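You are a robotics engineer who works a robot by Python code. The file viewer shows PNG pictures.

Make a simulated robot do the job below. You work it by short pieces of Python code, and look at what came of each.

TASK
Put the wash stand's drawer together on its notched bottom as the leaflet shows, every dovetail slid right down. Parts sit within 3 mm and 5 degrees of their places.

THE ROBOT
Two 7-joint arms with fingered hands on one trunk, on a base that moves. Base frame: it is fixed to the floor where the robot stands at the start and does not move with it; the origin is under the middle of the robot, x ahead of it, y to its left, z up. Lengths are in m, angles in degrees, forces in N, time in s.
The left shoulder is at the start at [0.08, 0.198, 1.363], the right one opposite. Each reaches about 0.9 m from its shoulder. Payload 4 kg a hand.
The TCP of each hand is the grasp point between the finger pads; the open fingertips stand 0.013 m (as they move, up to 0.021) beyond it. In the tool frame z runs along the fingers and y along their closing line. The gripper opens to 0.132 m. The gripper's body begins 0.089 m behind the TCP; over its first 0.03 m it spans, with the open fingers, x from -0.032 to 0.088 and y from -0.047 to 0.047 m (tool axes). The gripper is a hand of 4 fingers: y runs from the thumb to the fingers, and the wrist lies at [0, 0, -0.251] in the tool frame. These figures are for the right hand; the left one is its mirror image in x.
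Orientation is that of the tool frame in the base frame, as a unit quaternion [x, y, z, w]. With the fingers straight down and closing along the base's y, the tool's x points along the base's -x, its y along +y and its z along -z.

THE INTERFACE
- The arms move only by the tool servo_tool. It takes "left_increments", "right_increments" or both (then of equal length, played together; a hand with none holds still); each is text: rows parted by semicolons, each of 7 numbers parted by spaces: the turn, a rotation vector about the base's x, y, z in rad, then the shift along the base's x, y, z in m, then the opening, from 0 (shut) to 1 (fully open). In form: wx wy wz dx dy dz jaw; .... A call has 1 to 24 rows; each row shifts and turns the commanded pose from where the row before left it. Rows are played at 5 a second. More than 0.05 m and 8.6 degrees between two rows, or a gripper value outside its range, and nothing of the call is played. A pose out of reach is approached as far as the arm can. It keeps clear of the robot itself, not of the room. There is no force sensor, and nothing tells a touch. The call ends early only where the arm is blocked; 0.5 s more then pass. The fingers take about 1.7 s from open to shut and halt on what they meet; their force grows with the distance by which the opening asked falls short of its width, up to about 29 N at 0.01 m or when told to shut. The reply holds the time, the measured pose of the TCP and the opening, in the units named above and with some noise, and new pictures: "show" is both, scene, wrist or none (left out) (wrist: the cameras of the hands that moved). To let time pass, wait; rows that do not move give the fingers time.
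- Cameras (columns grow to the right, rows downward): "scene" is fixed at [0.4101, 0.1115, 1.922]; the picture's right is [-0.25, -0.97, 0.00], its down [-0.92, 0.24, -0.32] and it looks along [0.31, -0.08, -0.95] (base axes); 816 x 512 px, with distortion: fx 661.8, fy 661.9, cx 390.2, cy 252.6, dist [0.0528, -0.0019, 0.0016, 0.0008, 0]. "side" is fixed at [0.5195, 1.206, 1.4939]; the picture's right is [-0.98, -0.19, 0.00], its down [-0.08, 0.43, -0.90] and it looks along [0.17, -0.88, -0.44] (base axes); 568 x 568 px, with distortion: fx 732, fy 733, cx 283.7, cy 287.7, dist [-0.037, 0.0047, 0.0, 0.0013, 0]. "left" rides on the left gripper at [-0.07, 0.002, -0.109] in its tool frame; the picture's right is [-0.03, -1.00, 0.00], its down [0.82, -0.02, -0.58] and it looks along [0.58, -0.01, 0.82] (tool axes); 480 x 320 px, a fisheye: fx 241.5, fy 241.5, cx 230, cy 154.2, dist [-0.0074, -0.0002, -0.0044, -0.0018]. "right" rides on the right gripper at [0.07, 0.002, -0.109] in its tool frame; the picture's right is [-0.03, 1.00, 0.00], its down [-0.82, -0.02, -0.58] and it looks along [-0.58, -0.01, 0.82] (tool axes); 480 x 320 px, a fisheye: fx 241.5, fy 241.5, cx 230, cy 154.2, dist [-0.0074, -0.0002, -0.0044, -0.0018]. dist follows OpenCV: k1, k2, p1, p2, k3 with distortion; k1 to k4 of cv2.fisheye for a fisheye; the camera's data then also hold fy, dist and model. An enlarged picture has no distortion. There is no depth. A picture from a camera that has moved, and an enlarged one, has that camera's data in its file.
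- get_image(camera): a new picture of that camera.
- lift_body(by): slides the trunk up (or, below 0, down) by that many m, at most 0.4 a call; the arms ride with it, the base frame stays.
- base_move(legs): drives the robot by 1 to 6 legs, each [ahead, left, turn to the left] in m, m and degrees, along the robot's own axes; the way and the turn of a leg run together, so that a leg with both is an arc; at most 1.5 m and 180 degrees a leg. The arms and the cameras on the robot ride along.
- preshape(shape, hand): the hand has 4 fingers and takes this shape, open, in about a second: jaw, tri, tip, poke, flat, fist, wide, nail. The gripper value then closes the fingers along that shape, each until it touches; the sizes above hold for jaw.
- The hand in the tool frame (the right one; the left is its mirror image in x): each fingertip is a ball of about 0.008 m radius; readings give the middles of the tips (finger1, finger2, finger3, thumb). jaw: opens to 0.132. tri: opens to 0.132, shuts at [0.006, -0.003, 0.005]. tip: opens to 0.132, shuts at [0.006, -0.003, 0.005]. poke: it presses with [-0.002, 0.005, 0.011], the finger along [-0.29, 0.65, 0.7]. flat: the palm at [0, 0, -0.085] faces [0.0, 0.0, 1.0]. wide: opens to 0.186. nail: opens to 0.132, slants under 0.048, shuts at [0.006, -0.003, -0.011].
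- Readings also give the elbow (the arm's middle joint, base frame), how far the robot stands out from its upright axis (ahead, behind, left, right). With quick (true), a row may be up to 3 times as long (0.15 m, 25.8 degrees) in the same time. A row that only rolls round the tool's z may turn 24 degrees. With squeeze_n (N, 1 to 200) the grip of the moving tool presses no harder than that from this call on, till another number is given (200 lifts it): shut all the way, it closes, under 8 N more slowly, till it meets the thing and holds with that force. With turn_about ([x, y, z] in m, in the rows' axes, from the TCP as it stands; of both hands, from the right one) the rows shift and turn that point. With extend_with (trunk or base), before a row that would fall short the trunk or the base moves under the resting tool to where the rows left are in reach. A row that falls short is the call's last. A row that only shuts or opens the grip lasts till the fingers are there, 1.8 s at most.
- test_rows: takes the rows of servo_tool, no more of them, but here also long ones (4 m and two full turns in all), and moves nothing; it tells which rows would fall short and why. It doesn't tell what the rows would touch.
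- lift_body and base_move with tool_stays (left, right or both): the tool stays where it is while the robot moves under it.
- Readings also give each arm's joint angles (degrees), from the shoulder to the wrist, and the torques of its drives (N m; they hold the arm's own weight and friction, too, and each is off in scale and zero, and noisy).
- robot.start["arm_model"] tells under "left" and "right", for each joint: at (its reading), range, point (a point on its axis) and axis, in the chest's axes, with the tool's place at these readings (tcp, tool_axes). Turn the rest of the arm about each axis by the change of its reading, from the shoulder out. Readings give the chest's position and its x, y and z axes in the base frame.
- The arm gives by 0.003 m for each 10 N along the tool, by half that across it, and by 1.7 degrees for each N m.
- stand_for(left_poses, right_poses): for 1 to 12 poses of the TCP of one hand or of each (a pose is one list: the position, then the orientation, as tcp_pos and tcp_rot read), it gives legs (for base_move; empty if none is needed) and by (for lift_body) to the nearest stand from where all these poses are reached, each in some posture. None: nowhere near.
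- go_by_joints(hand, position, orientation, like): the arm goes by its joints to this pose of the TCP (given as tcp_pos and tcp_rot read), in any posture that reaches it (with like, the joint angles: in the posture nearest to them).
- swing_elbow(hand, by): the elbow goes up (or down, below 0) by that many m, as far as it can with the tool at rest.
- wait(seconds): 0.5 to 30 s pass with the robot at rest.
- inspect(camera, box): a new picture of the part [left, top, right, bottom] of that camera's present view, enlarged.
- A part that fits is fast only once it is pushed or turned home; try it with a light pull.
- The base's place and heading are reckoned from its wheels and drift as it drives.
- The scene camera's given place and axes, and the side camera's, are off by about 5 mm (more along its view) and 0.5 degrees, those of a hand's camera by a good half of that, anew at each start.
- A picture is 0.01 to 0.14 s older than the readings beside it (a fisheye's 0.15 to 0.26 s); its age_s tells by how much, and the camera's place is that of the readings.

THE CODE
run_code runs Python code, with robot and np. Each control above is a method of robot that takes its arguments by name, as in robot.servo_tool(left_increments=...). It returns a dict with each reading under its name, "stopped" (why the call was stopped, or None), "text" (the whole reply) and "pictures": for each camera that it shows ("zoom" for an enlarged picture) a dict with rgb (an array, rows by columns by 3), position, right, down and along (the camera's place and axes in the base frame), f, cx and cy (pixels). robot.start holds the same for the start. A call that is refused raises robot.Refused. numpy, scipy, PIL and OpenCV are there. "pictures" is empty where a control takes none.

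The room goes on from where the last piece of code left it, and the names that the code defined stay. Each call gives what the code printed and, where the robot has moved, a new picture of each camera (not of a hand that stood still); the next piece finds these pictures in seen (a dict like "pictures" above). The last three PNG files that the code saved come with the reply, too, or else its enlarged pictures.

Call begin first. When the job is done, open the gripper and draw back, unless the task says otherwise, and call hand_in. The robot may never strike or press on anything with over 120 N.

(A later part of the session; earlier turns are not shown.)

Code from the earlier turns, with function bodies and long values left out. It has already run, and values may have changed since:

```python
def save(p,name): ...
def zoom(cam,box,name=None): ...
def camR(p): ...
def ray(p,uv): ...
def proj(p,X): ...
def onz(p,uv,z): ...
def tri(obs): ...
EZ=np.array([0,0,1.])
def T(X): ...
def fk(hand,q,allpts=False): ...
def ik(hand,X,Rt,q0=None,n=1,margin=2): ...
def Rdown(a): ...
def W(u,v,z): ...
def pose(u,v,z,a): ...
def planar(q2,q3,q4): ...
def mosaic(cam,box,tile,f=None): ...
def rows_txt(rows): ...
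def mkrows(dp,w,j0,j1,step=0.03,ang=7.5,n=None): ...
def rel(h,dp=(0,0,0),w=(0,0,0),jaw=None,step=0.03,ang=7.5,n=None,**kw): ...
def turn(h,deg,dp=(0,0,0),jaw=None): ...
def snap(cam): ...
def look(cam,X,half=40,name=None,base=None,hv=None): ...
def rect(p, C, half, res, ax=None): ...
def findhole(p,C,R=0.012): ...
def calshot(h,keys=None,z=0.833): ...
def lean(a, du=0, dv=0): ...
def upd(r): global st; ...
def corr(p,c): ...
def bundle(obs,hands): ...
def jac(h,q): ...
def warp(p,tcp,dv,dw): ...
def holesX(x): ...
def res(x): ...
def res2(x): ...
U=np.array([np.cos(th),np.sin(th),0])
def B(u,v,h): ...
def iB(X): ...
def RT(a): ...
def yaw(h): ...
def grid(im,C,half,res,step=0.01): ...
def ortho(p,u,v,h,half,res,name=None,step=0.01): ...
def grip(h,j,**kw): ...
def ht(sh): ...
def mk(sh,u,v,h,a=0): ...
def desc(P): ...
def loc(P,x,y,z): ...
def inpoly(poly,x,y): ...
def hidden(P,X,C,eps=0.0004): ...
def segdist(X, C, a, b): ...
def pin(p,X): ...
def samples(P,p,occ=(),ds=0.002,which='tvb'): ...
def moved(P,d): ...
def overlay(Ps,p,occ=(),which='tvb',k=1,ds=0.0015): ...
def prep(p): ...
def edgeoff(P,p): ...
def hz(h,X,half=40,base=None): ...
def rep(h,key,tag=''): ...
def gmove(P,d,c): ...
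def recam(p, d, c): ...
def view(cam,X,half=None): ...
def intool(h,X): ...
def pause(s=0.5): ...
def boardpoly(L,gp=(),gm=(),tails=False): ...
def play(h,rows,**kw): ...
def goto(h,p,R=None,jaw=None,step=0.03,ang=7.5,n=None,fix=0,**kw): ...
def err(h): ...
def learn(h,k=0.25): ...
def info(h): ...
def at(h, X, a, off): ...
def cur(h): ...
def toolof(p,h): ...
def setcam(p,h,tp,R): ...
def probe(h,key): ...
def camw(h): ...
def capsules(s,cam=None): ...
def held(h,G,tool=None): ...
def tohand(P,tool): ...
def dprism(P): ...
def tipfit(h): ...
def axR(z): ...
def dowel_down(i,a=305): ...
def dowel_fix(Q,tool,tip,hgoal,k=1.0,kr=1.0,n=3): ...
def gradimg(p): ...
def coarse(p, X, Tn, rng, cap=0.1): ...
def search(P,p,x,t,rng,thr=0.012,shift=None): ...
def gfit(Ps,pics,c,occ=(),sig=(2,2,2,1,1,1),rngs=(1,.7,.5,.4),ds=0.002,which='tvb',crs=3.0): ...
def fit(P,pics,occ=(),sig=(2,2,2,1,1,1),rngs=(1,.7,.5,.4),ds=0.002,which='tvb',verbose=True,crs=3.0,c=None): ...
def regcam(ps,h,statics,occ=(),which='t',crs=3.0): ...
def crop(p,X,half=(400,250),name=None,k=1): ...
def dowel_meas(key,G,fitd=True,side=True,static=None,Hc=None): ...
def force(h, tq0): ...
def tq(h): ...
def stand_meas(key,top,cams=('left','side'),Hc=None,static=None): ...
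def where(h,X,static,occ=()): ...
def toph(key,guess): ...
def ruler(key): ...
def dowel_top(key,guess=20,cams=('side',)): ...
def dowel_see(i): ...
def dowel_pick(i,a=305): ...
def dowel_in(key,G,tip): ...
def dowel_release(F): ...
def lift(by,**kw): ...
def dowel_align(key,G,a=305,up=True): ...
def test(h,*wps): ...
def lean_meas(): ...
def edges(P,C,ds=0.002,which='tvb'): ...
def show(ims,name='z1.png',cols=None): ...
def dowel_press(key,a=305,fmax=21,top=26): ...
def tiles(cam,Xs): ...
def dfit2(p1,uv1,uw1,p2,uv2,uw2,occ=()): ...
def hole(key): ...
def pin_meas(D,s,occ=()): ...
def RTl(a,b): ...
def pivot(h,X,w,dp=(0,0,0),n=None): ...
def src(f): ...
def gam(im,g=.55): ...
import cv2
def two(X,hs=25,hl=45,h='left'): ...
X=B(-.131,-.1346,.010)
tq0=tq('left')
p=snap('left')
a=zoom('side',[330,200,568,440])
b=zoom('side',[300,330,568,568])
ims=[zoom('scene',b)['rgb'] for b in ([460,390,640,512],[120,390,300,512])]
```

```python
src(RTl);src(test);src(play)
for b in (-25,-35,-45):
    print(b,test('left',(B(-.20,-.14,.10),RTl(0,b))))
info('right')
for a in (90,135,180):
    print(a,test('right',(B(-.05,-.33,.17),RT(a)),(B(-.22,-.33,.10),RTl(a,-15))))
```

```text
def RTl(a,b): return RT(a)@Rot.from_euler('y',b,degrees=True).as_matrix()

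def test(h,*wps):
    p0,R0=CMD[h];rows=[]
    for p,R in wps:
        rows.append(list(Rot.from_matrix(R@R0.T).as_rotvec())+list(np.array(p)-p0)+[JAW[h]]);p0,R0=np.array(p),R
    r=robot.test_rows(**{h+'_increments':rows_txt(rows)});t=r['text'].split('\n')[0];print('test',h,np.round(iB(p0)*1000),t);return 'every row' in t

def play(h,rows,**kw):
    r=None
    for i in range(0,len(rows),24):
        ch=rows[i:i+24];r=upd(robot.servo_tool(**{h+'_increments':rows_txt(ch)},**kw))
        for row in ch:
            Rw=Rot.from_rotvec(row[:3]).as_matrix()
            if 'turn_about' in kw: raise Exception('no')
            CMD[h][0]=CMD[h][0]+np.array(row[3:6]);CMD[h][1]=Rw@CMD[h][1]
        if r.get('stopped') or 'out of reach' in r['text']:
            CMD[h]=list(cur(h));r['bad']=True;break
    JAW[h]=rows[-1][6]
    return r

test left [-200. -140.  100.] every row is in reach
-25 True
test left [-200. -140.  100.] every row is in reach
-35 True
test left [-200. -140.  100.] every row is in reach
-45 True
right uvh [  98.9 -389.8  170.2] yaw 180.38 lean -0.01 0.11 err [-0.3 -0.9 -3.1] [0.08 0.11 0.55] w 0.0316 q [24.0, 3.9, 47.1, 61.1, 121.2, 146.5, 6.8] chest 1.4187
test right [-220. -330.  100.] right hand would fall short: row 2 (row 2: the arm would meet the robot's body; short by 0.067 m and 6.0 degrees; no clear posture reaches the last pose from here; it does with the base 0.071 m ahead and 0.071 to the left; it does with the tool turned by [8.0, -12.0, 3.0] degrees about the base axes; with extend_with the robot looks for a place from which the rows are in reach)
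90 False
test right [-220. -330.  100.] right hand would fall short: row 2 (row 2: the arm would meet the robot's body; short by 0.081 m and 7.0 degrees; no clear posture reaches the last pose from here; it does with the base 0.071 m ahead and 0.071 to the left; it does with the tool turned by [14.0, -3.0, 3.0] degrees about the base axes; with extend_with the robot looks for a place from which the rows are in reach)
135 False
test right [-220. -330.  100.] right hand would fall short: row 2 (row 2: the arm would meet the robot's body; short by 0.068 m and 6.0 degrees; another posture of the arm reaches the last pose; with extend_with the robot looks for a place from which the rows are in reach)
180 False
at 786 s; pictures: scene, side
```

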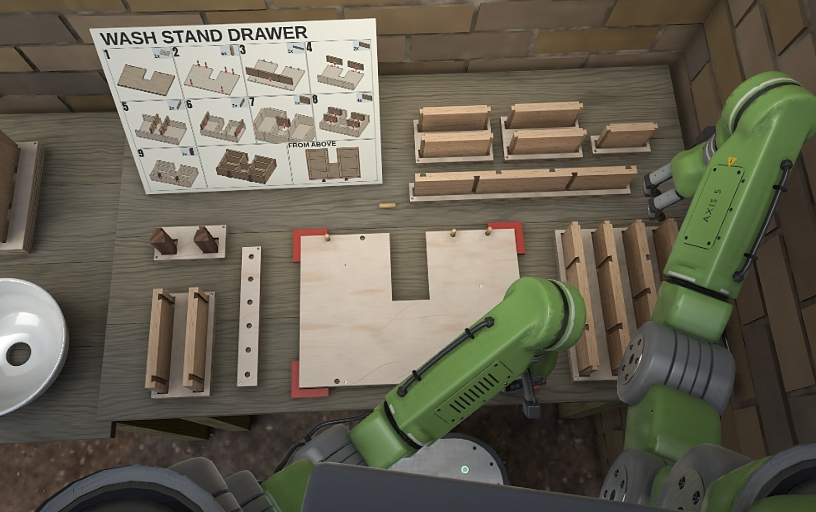

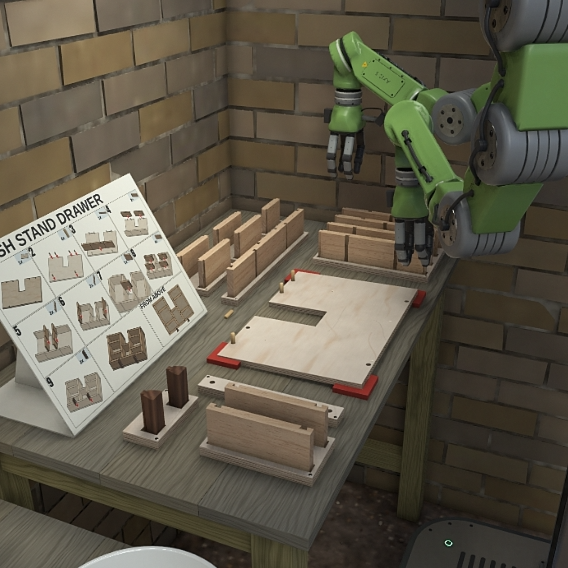

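```python
ok=test('left',(B(-.15,-.15,.12),RTl(0,-15)),(B(-.22,-.20,.11),RTl(0,-35)))
if ok:
    goto('left',B(-.15,-.15,.12),RTl(0,-15),jaw=.8);goto('left',B(-.22,-.20,.11),RTl(0,-35));pause()
    p=snap('left');show([cv2.resize(gam(p['rgb'],.7),(1440,960),interpolation=cv2.INTER_CUBIC)],'z1.png')
```

```text
test left [-220. -200.  110.] every row is in reach
at 788 s; pictures: scene, left, side, z1.png
```

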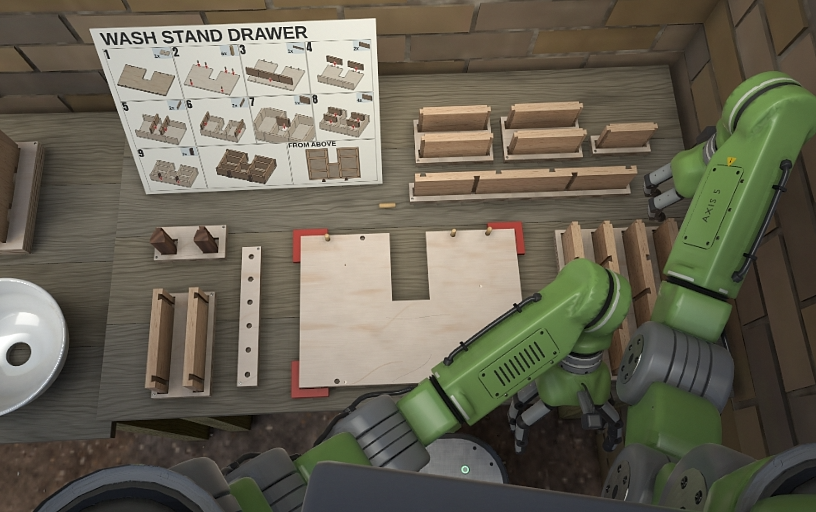

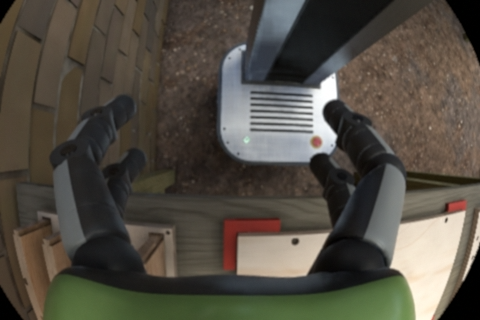

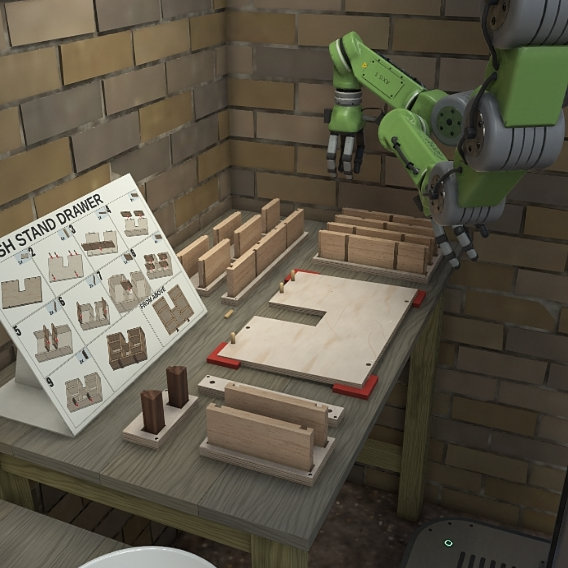

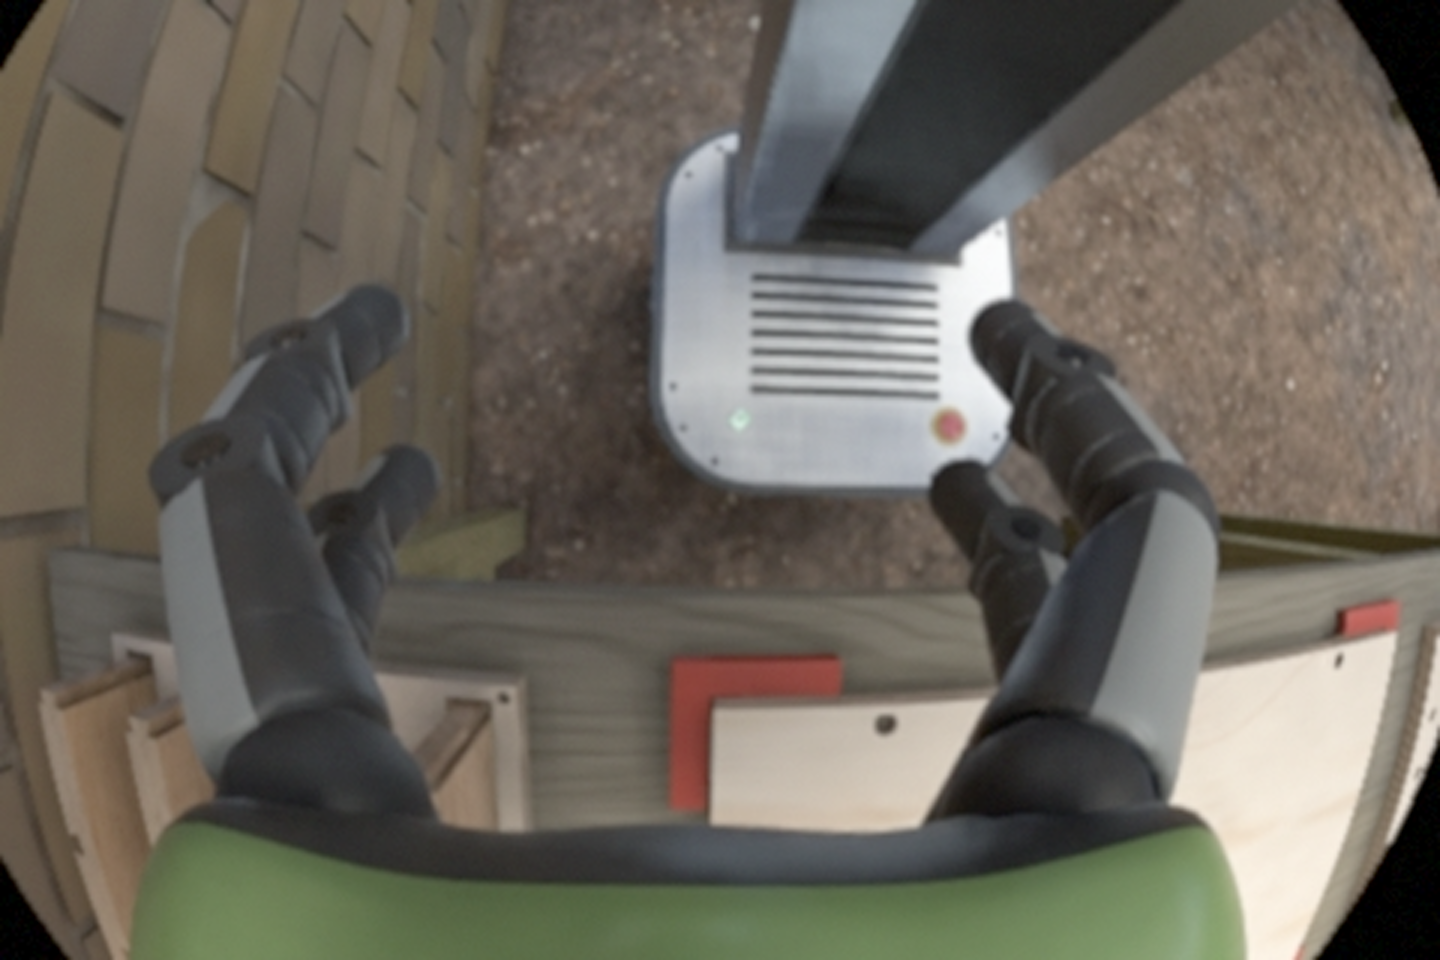

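```python
ims=[zoom('left',[x,y,x+100,y+70])['rgb'] for y in (0,65,130) for x in (150,)]+[zoom('left',[x,y,x+100,y+70])['rgb'] for y in (130,) for x in (240,)]
show([cv2.resize(gam(i,.7),(900,630)) for i in ims],'z1.png',cols=2)
ims=[zoom('left',[x,y,x+100,y+70])['rgb'] for y in (20,90) for x in (300,380)]
show([cv2.resize(gam(i,.7),(900,630)) for i in ims],'z2.png',cols=2)
```

```text
at 788 s; pictures: z1.png, z2.png
```

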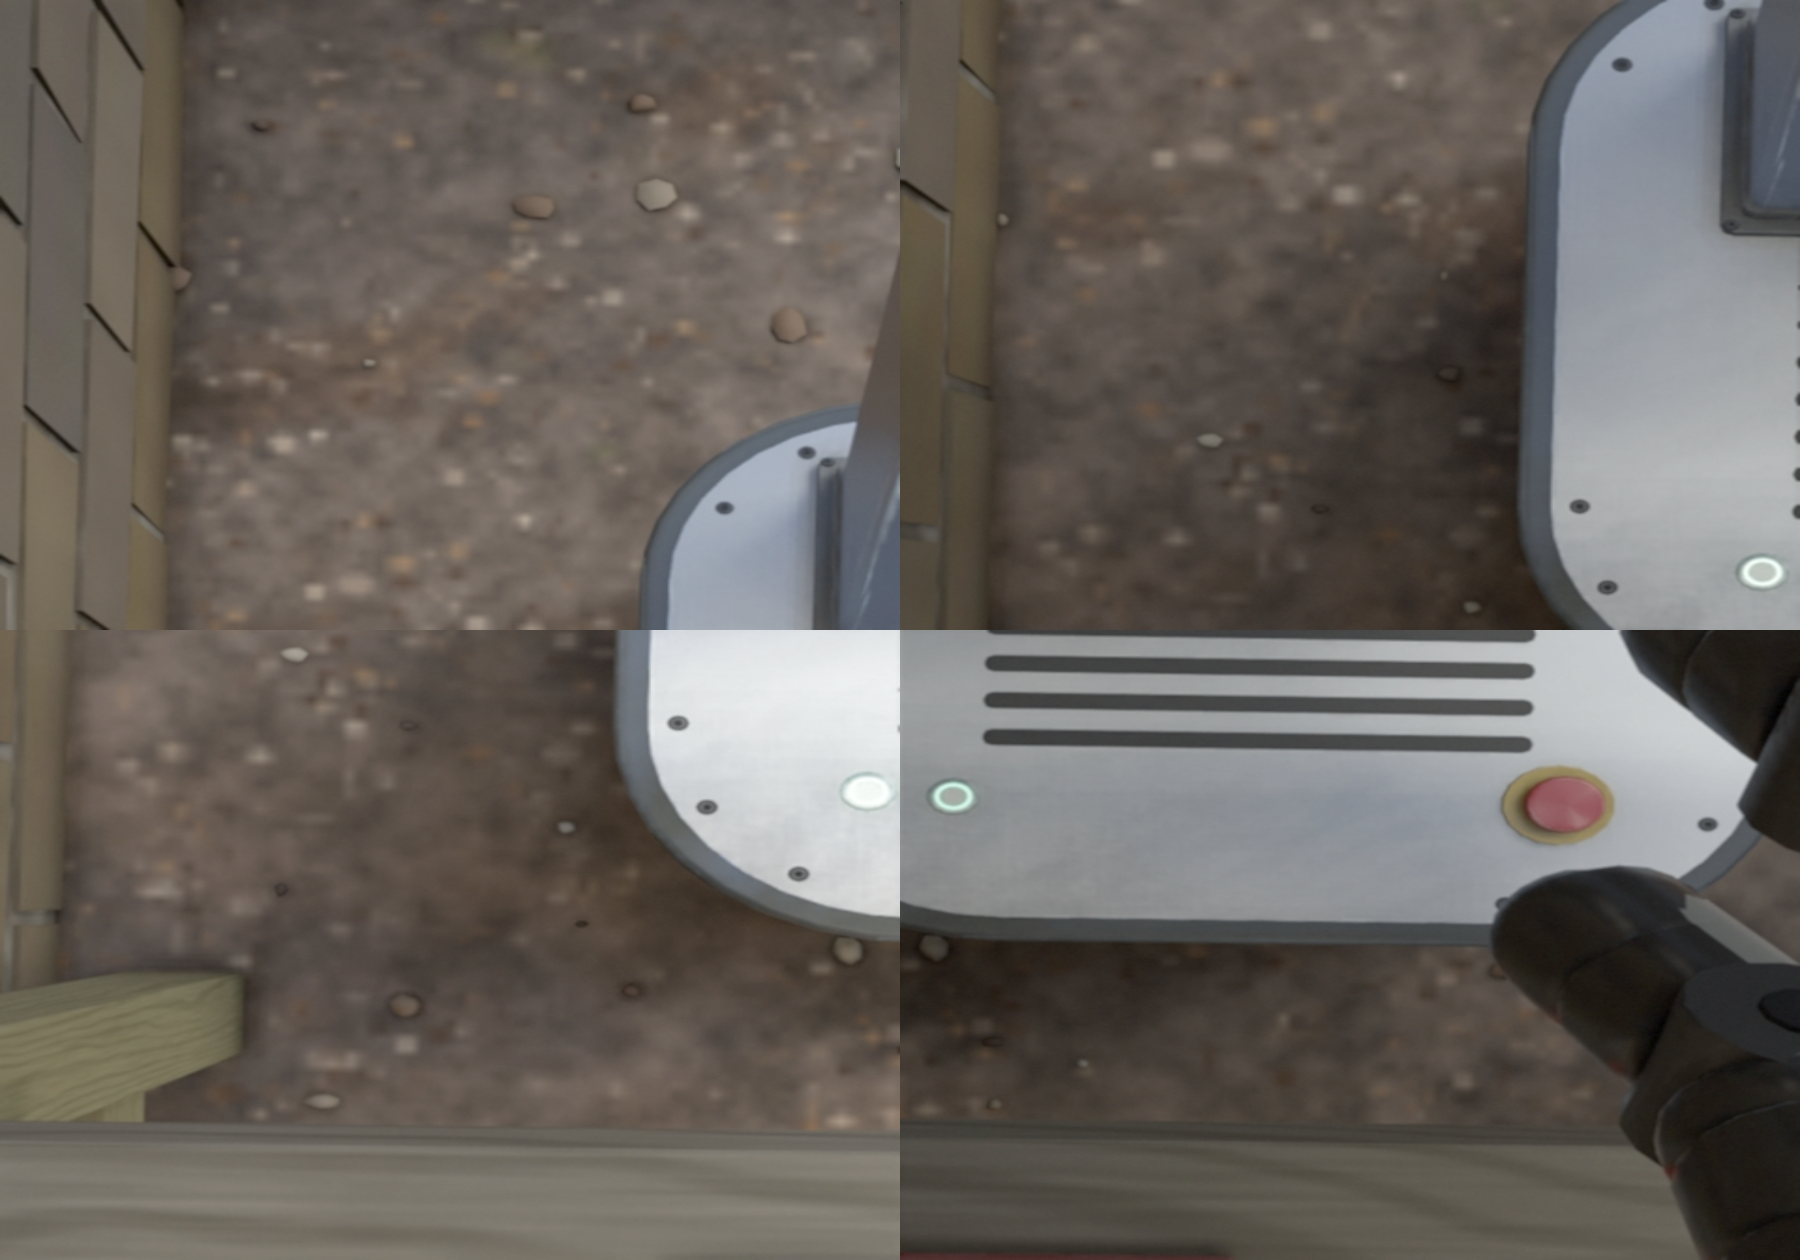

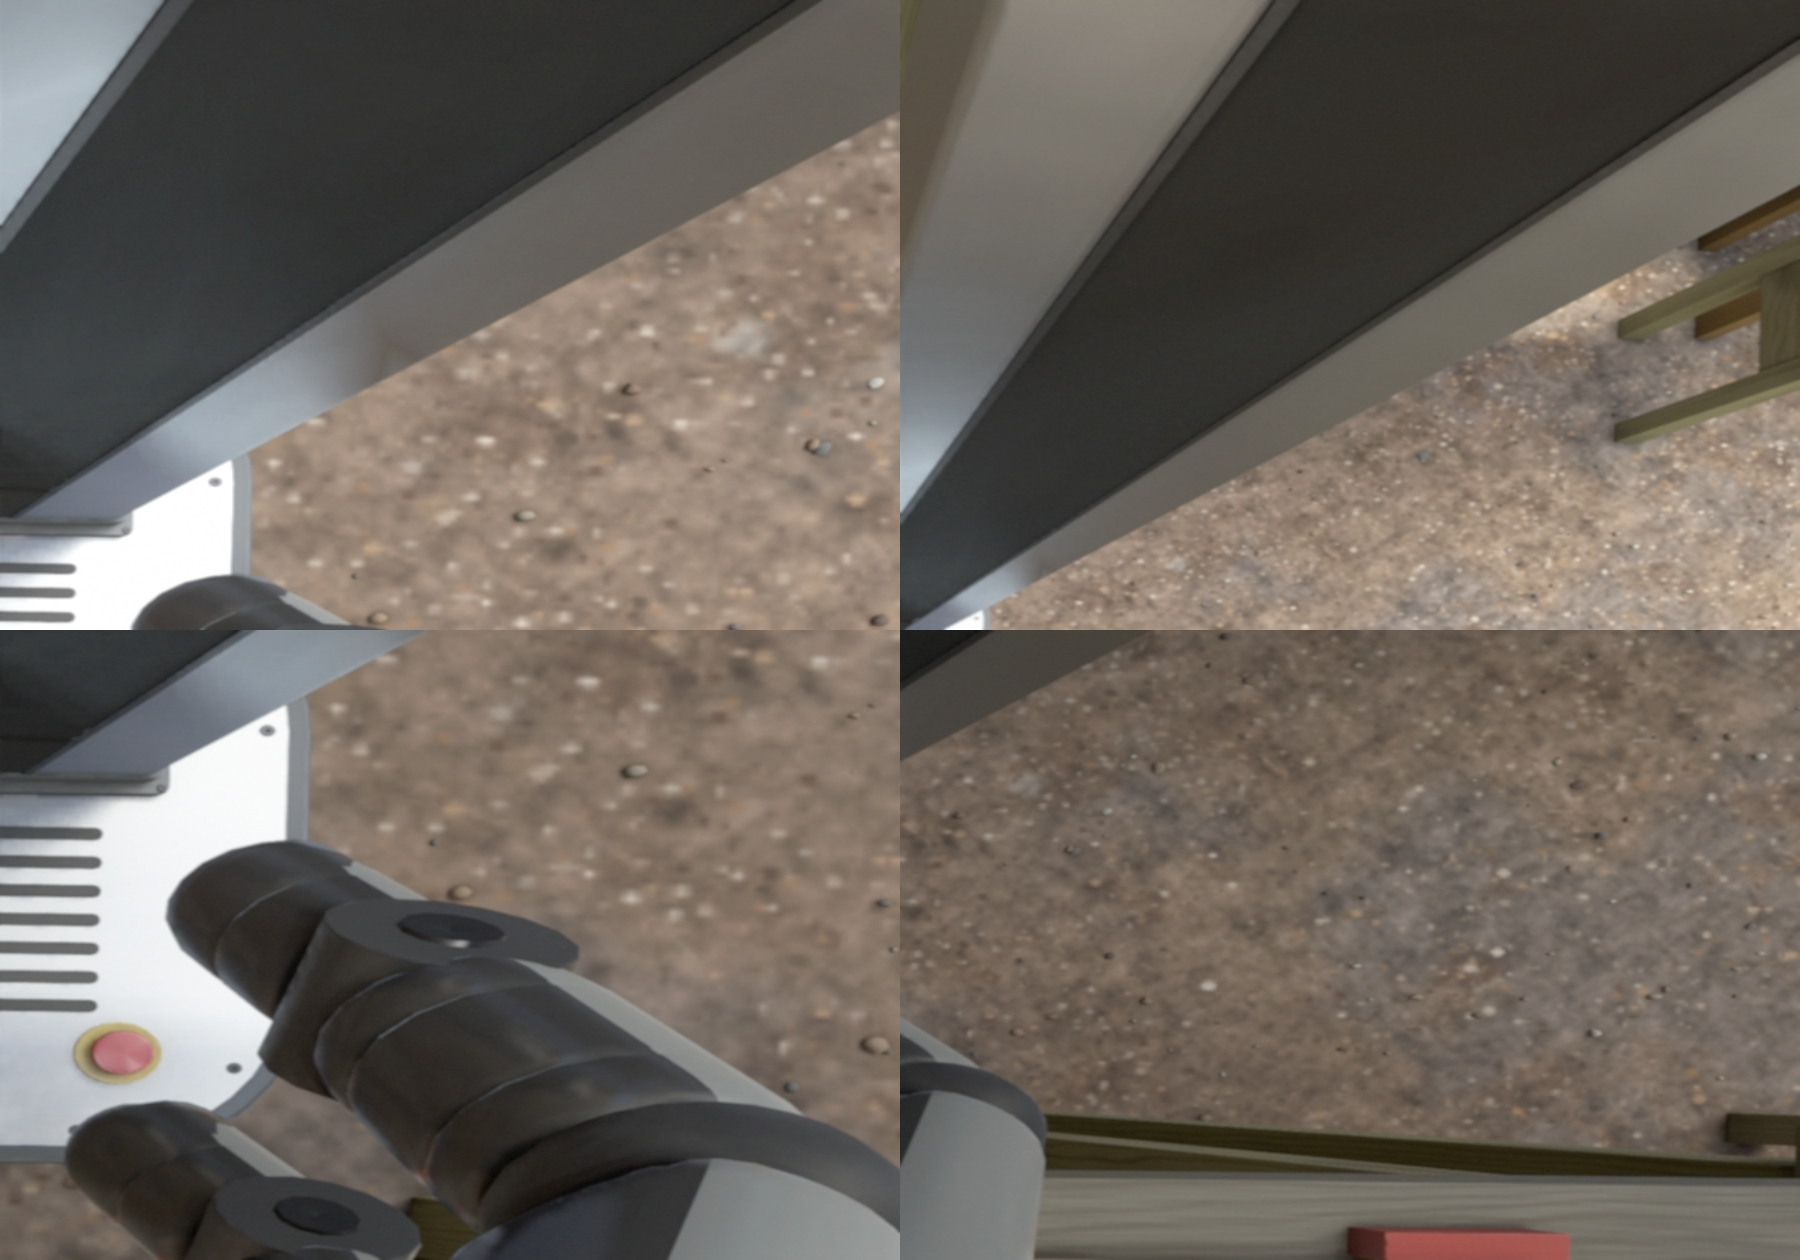

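```python
ims=[zoom('side',b)['rgb'] for b in ([310,470,410,568],[380,470,480,568],[470,470,568,568])]
show([gam(i,.6) for i in ims],'z1.png',cols=3)
ok=test('left',(B(-.24,-.22,.14),RTl(0,-65)))
if ok:
    goto('left',B(-.24,-.22,.14),RTl(0,-65));pause()
    p=snap('left');show([cv2.resize(gam(p['rgb'],.7),(1440,960),interpolation=cv2.INTER_CUBIC)],'z2.png')
```

```text
test left [-240. -220.  140.] every row is in reach
at 791 s; pictures: scene, left, side, z1.png, z2.png
```

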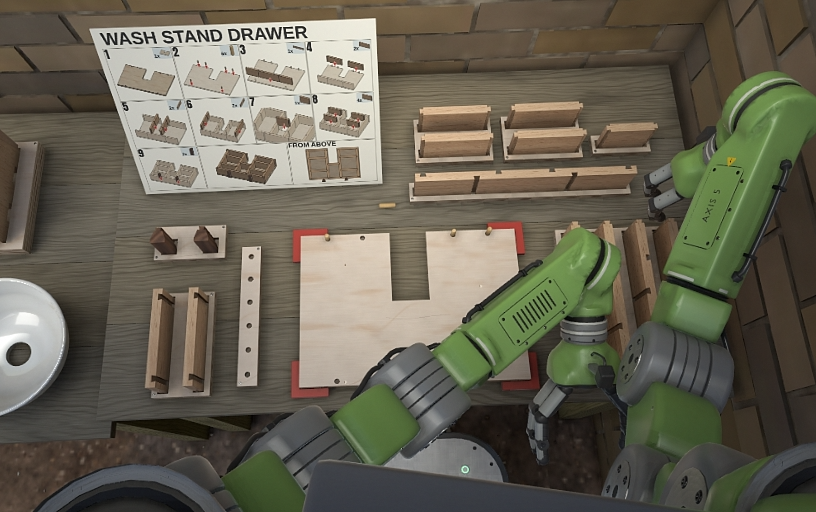

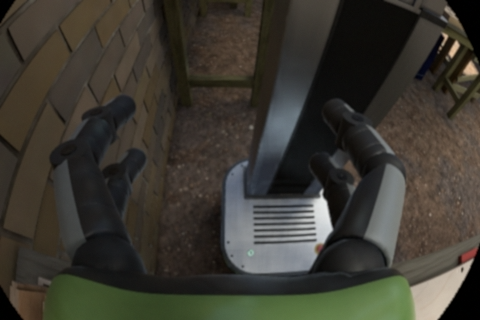

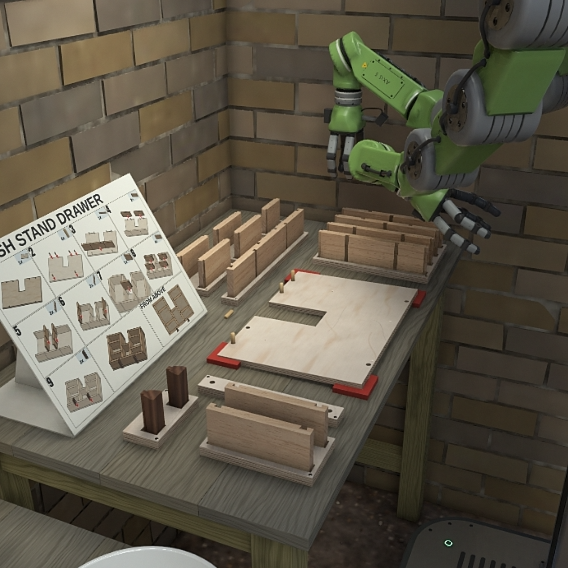

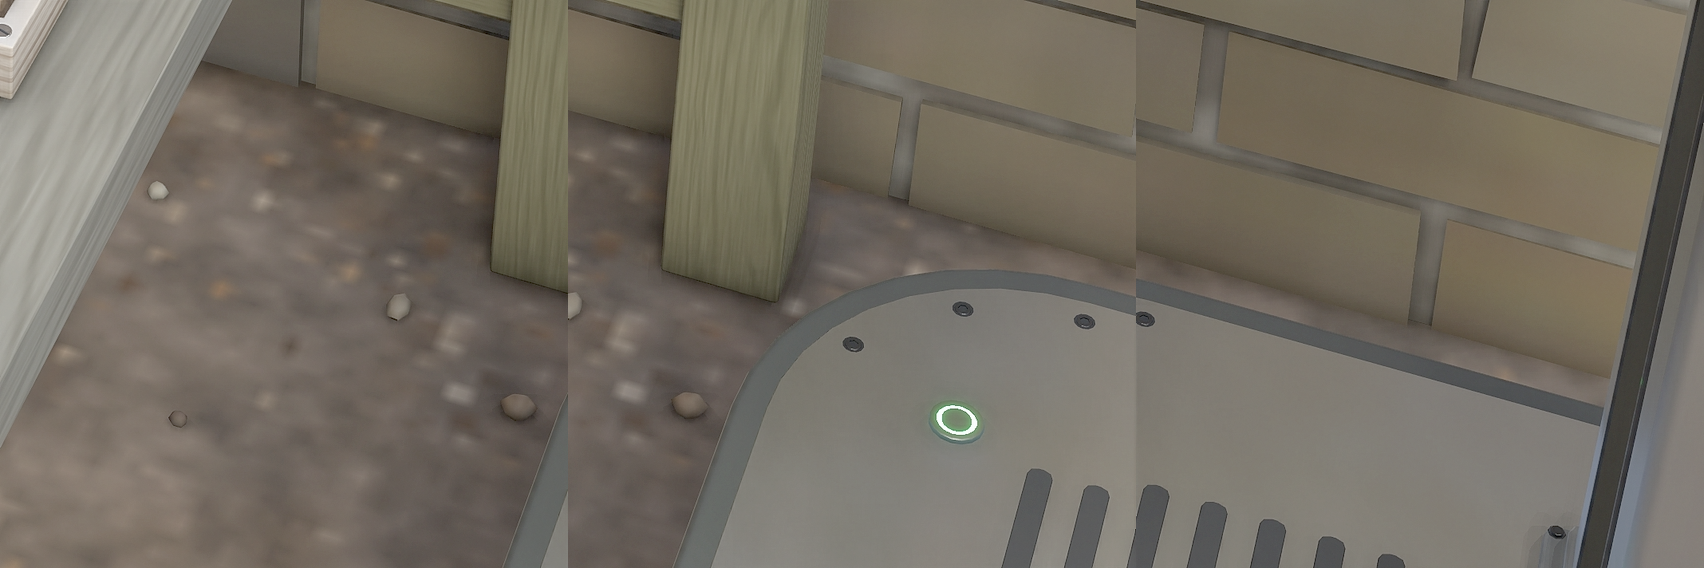

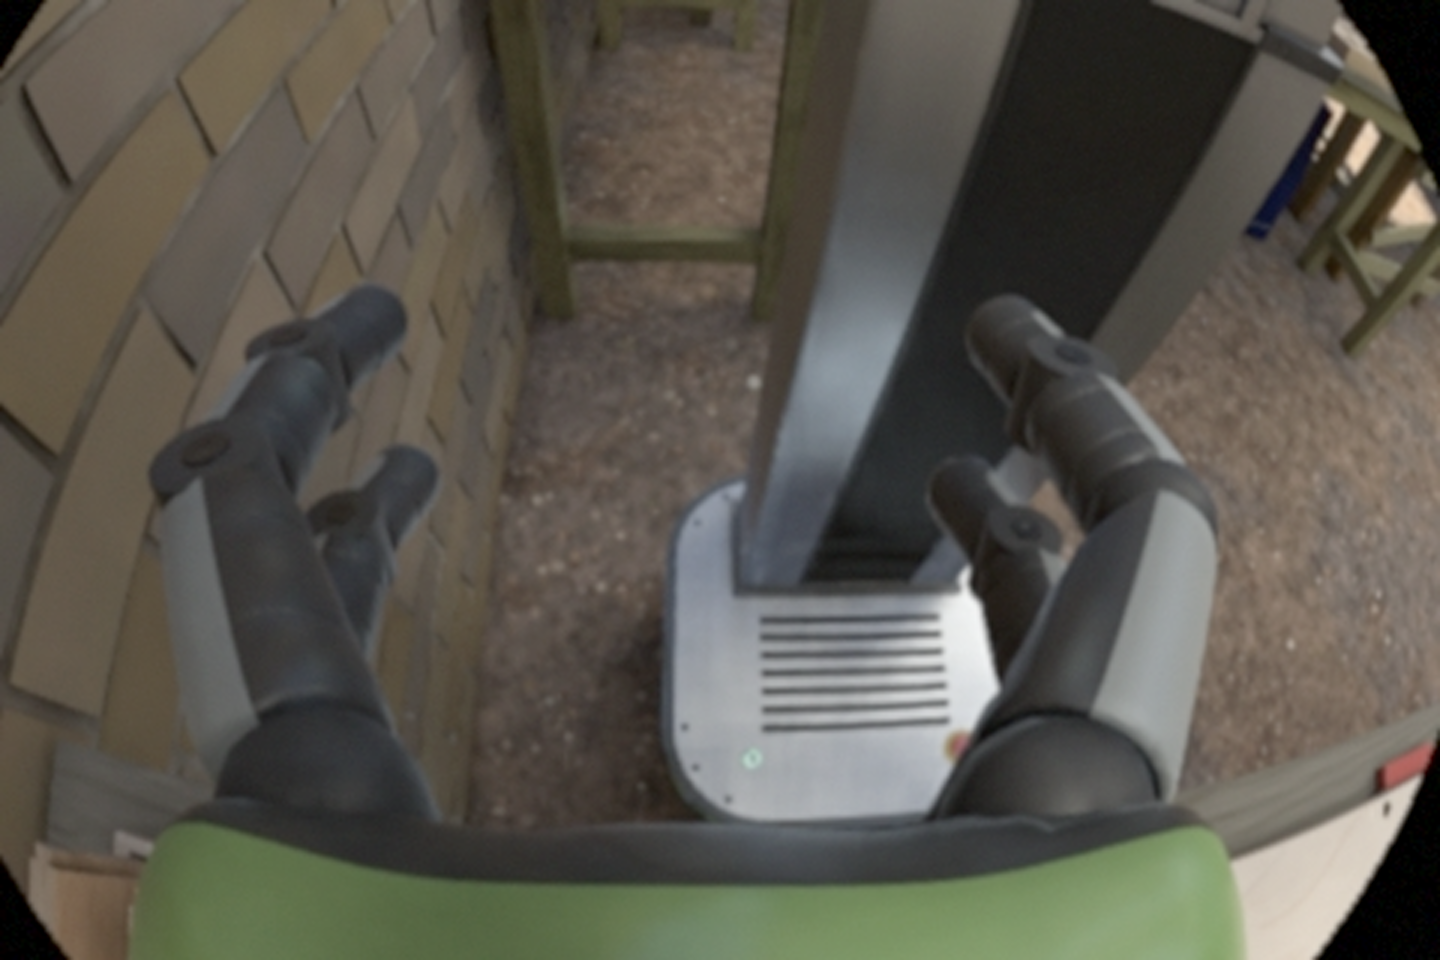

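```python
ims=[zoom('left',b)['rgb'] for b in ([175,0,275,70],[170,60,270,130],[160,120,260,190],[150,200,250,270])]
show([cv2.resize(gam(i,.7),(900,630)) for i in ims],'z1.png',cols=2)
```

```text
at 791 s; pictures: z1.png
```

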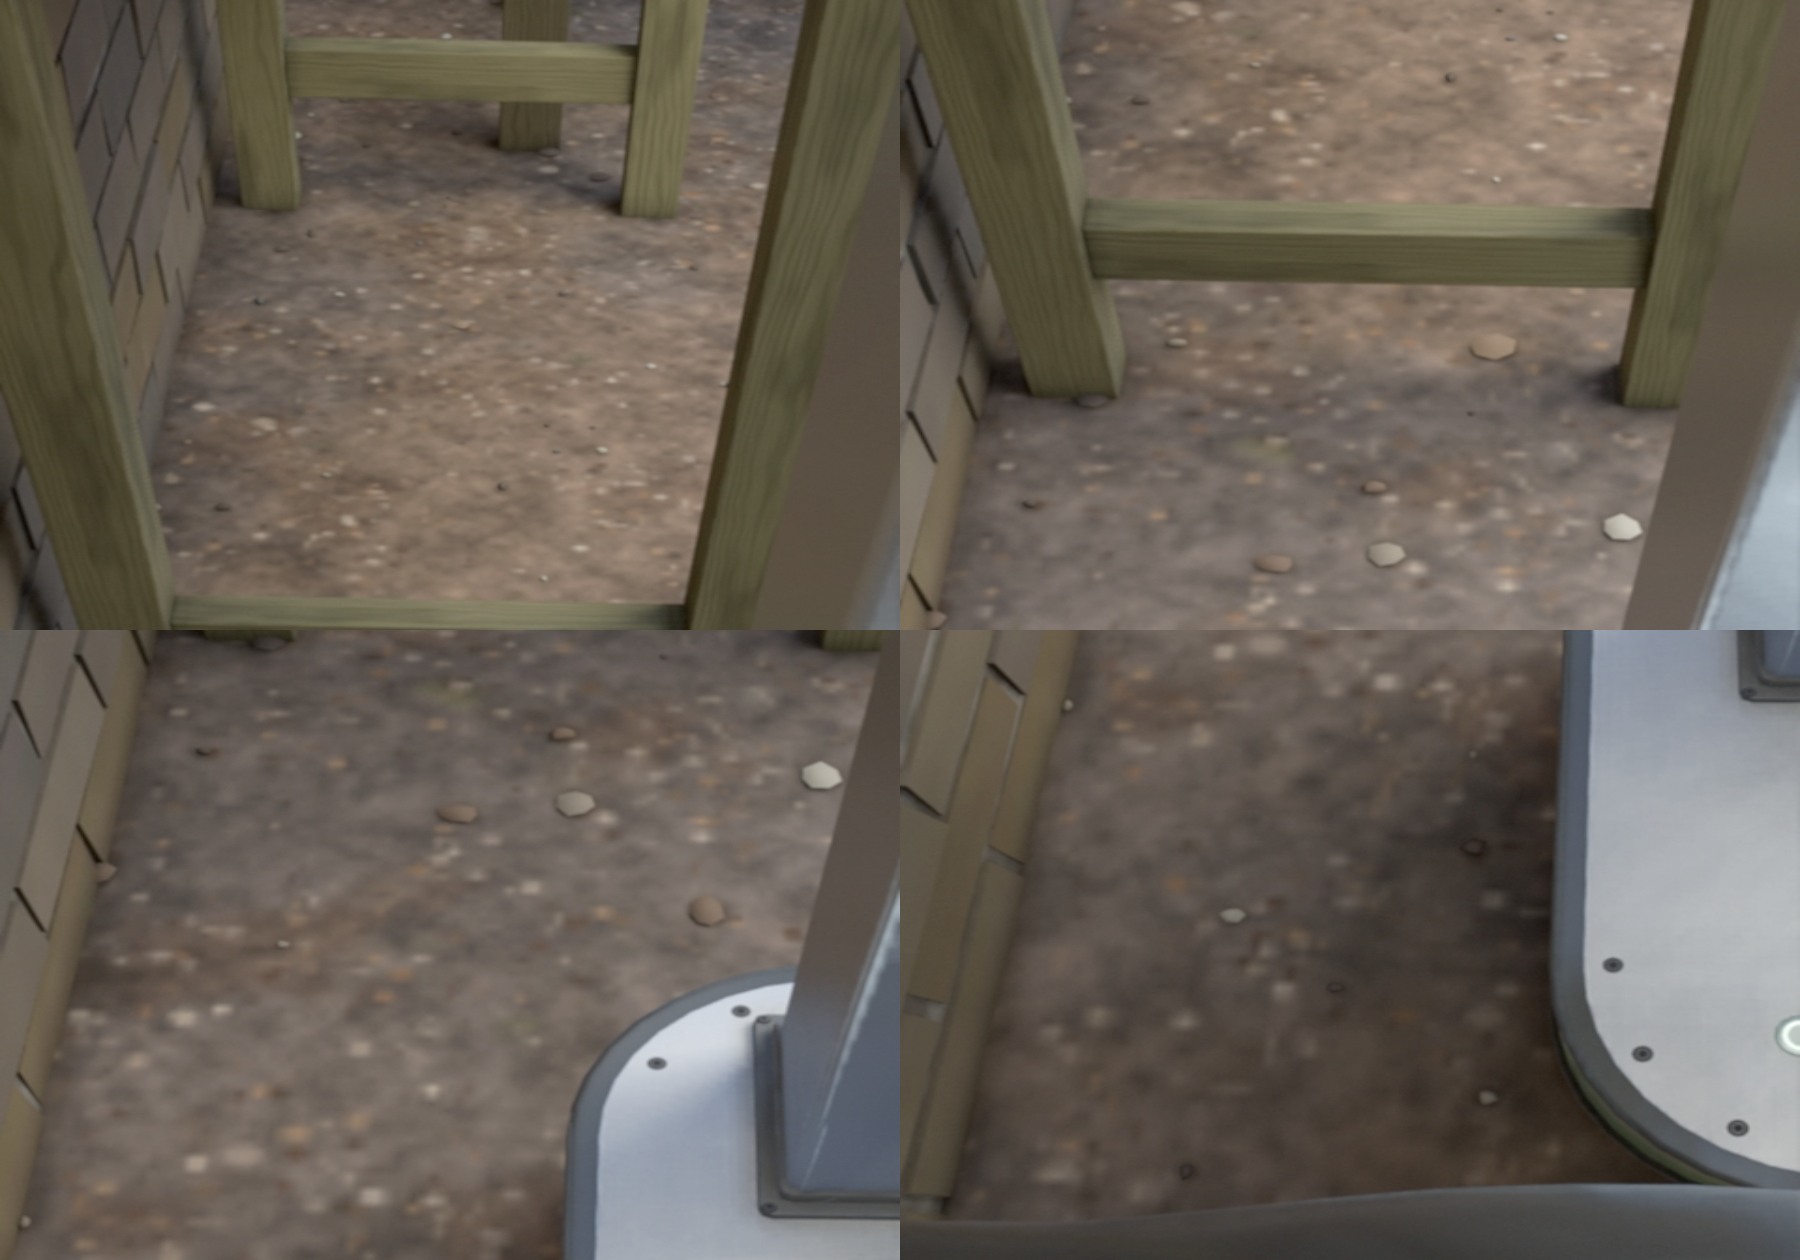

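```python
W=[(B(-.18,-.16,.14),RTl(0,-30)),(B(-.02,0,.15),RT(0)),(B(.06,.22,.16),RT(0)),(B(-.05,.5,.17),RT(45)),(B(-.37,.60,.16),RT(90))]
ok=test('left',*W)
if ok:
    for w in W: goto('left',*w)
    pause();info('left')
    for a in (0,-30,30):
        for P in [B(-.50,.60,-.05),B(-.40,.55,-.10)]:
            print(a,test('left',(P,RTl(a,10))))
```

```text
test left [-370.  600.  160.] every row is in reach
left uvh [-369.   601.1  160.7] yaw 89.64 lean -0.32 -0.03 err [1.  1.1 0.7] [-0.04  0.32 -0.36] w 0.1051 q [96.2, -16.1, 68.2, 55.0, 128.4, 136.4, 31.9] chest 1.4249
test left [-500.  600.  -50.] left hand would fall short: row 1 (row 1: joint 1 at its end (1 is at the shoulder); short by 0.141 m and 51.0 degrees; another posture of the arm reaches the last pose; with extend_with the robot looks for a place from which the rows are in reach)
0 False
test left [-400.  550. -100.] left hand would fall short: row 1 (row 1: joint 1, 5 at its end (1 is at the shoulder); short by 0.04 m and 13.0 degrees; another posture of the arm reaches the last pose; with extend_with the robot looks for a place from which the rows are in reach)
0 False
test left [-500.  600.  -50.] left hand would fall short: row 1 (row 1: joint 1 at its end (1 is at the shoulder); short by 0.142 m and 69.0 degrees; another posture of the arm reaches the last pose; with extend_with the robot looks for a place from which the rows are in reach)
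-30 False
test left [-400.  550. -100.] every row is in reach
-30 True
test left [-500.  600.  -50.] left hand would fall short: row 1 (row 1: joint 1 at its end (1 is at the shoulder); short by 0.135 m and 33.0 degrees; another posture of the arm reaches the last pose; with extend_with the robot looks for a place from which the rows are in reach)
30 False
test left [-400.  550. -100.] left hand would fall short: row 1 (row 1: joint 1, 5 at its end (1 is at the shoulder); short by 0.033 m and 8.0 degrees; another posture of the arm reaches the last pose; with extend_with the robot looks for a place from which the rows are in reach)
30 False
at 804 s; pictures: scene, left, side
```

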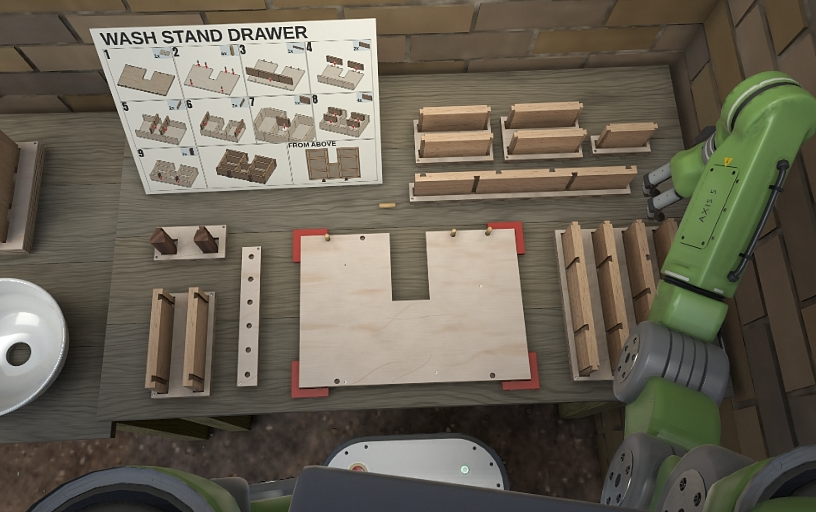

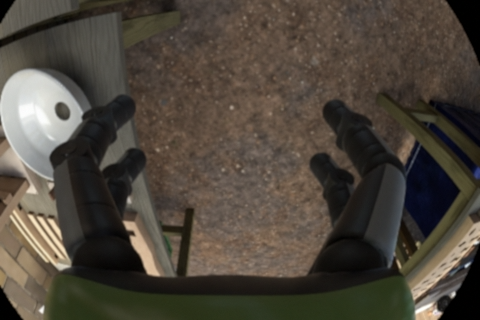

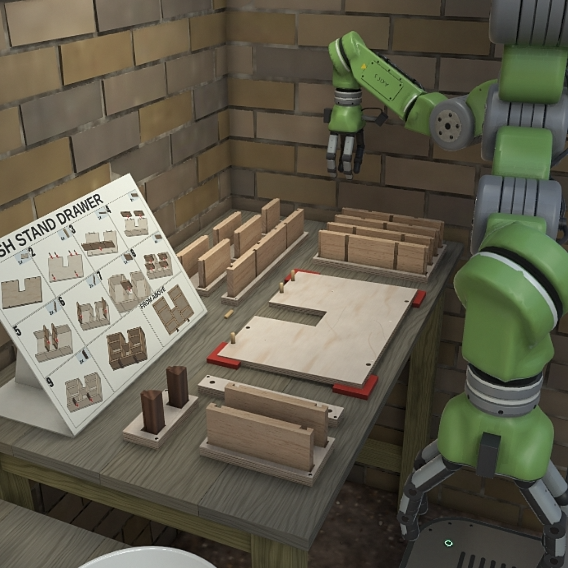

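```python
W=[(B(-.36,.60,.05),RT(30)),(B(-.36,.58,-.05),RT(-20)),(B(-.36,.55,-.13),RTl(-40,12))]
ok=test('left',*W)
if ok:
    for w in W: goto('left',*w)
    pause();info('left')
    p=snap('left');show([cv2.resize(gam(p['rgb'],.7),(1440,960),interpolation=cv2.INTER_CUBIC)],'z2.png')
```

```text
test left [-360.  550. -130.] every row is in reach
left uvh [-358.5  550.  -129.5] yaw 319.69 lean 8.92 -7.60 err [ 1.5 -0.   0.5] [ 0.11  0.17 -0.32] w 0.1051 q [100.8, 8.0, 26.3, 26.5, 164.0, 83.2, -78.4] chest 1.4137
at 810 s; pictures: scene, left, side, z2.png
```

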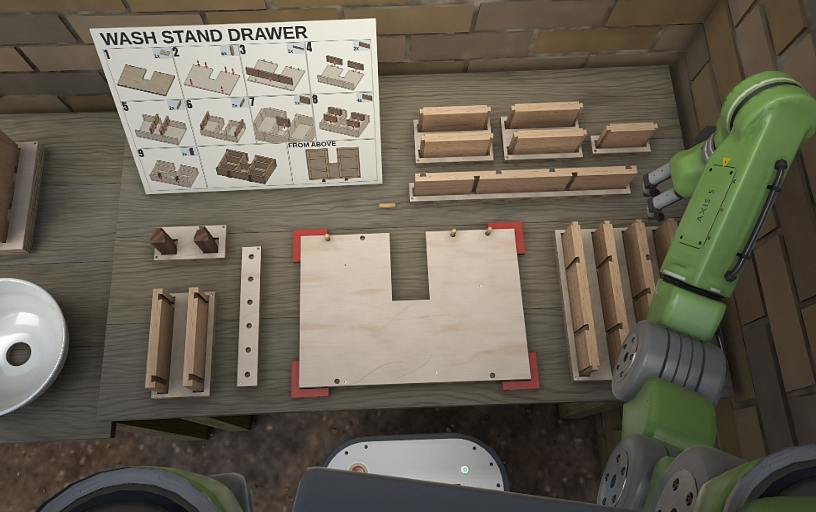

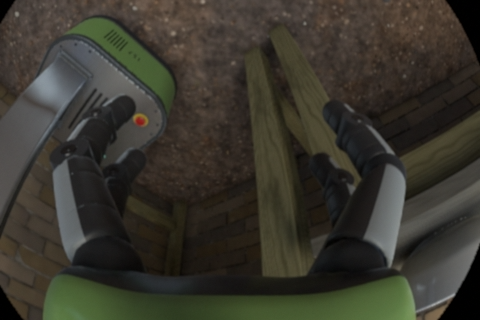

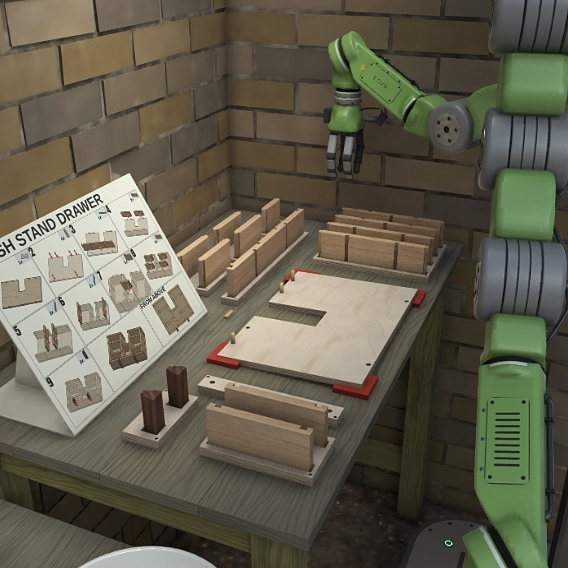

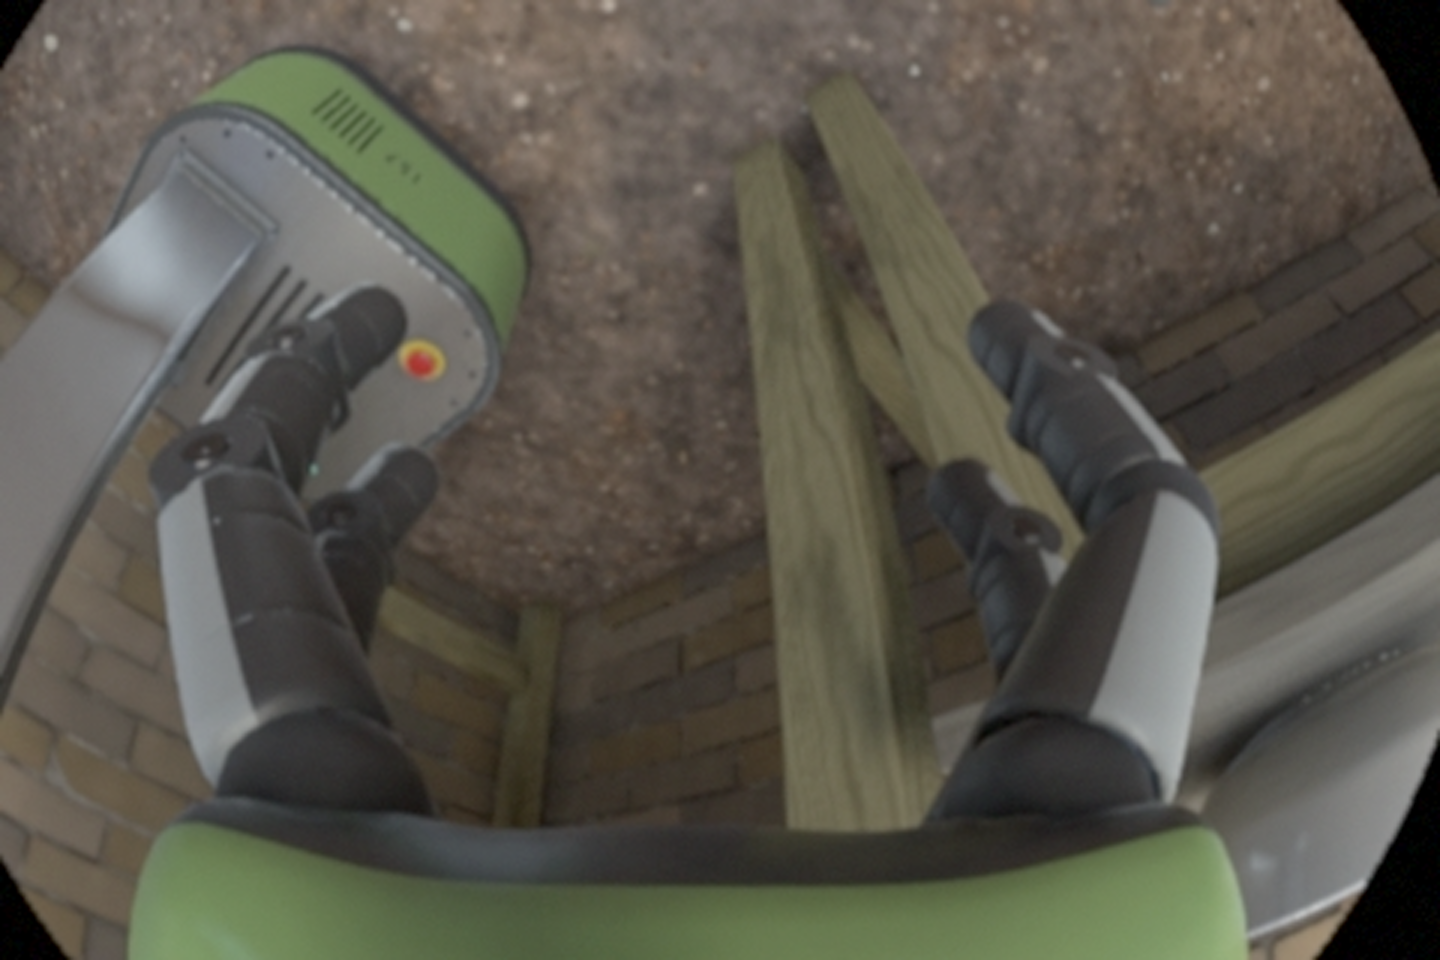

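```python
ims=[zoom('left',b)['rgb'] for b in ([125,145,215,208],[180,140,270,203],[160,80,260,150],[150,10,250,80])]
show([cv2.resize(gam(i,.65),(900,630)) for i in ims],'z1.png',cols=2)
ims=[zoom('left',b)['rgb'] for b in ([0,0,100,70],[0,50,100,120],[70,0,170,70],[280,0,420,100])]
show([cv2.resize(gam(i,.65),(900,630)) for i in ims],'z2.png',cols=2)
```

```text
at 810 s; pictures: z1.png, z2.png
```

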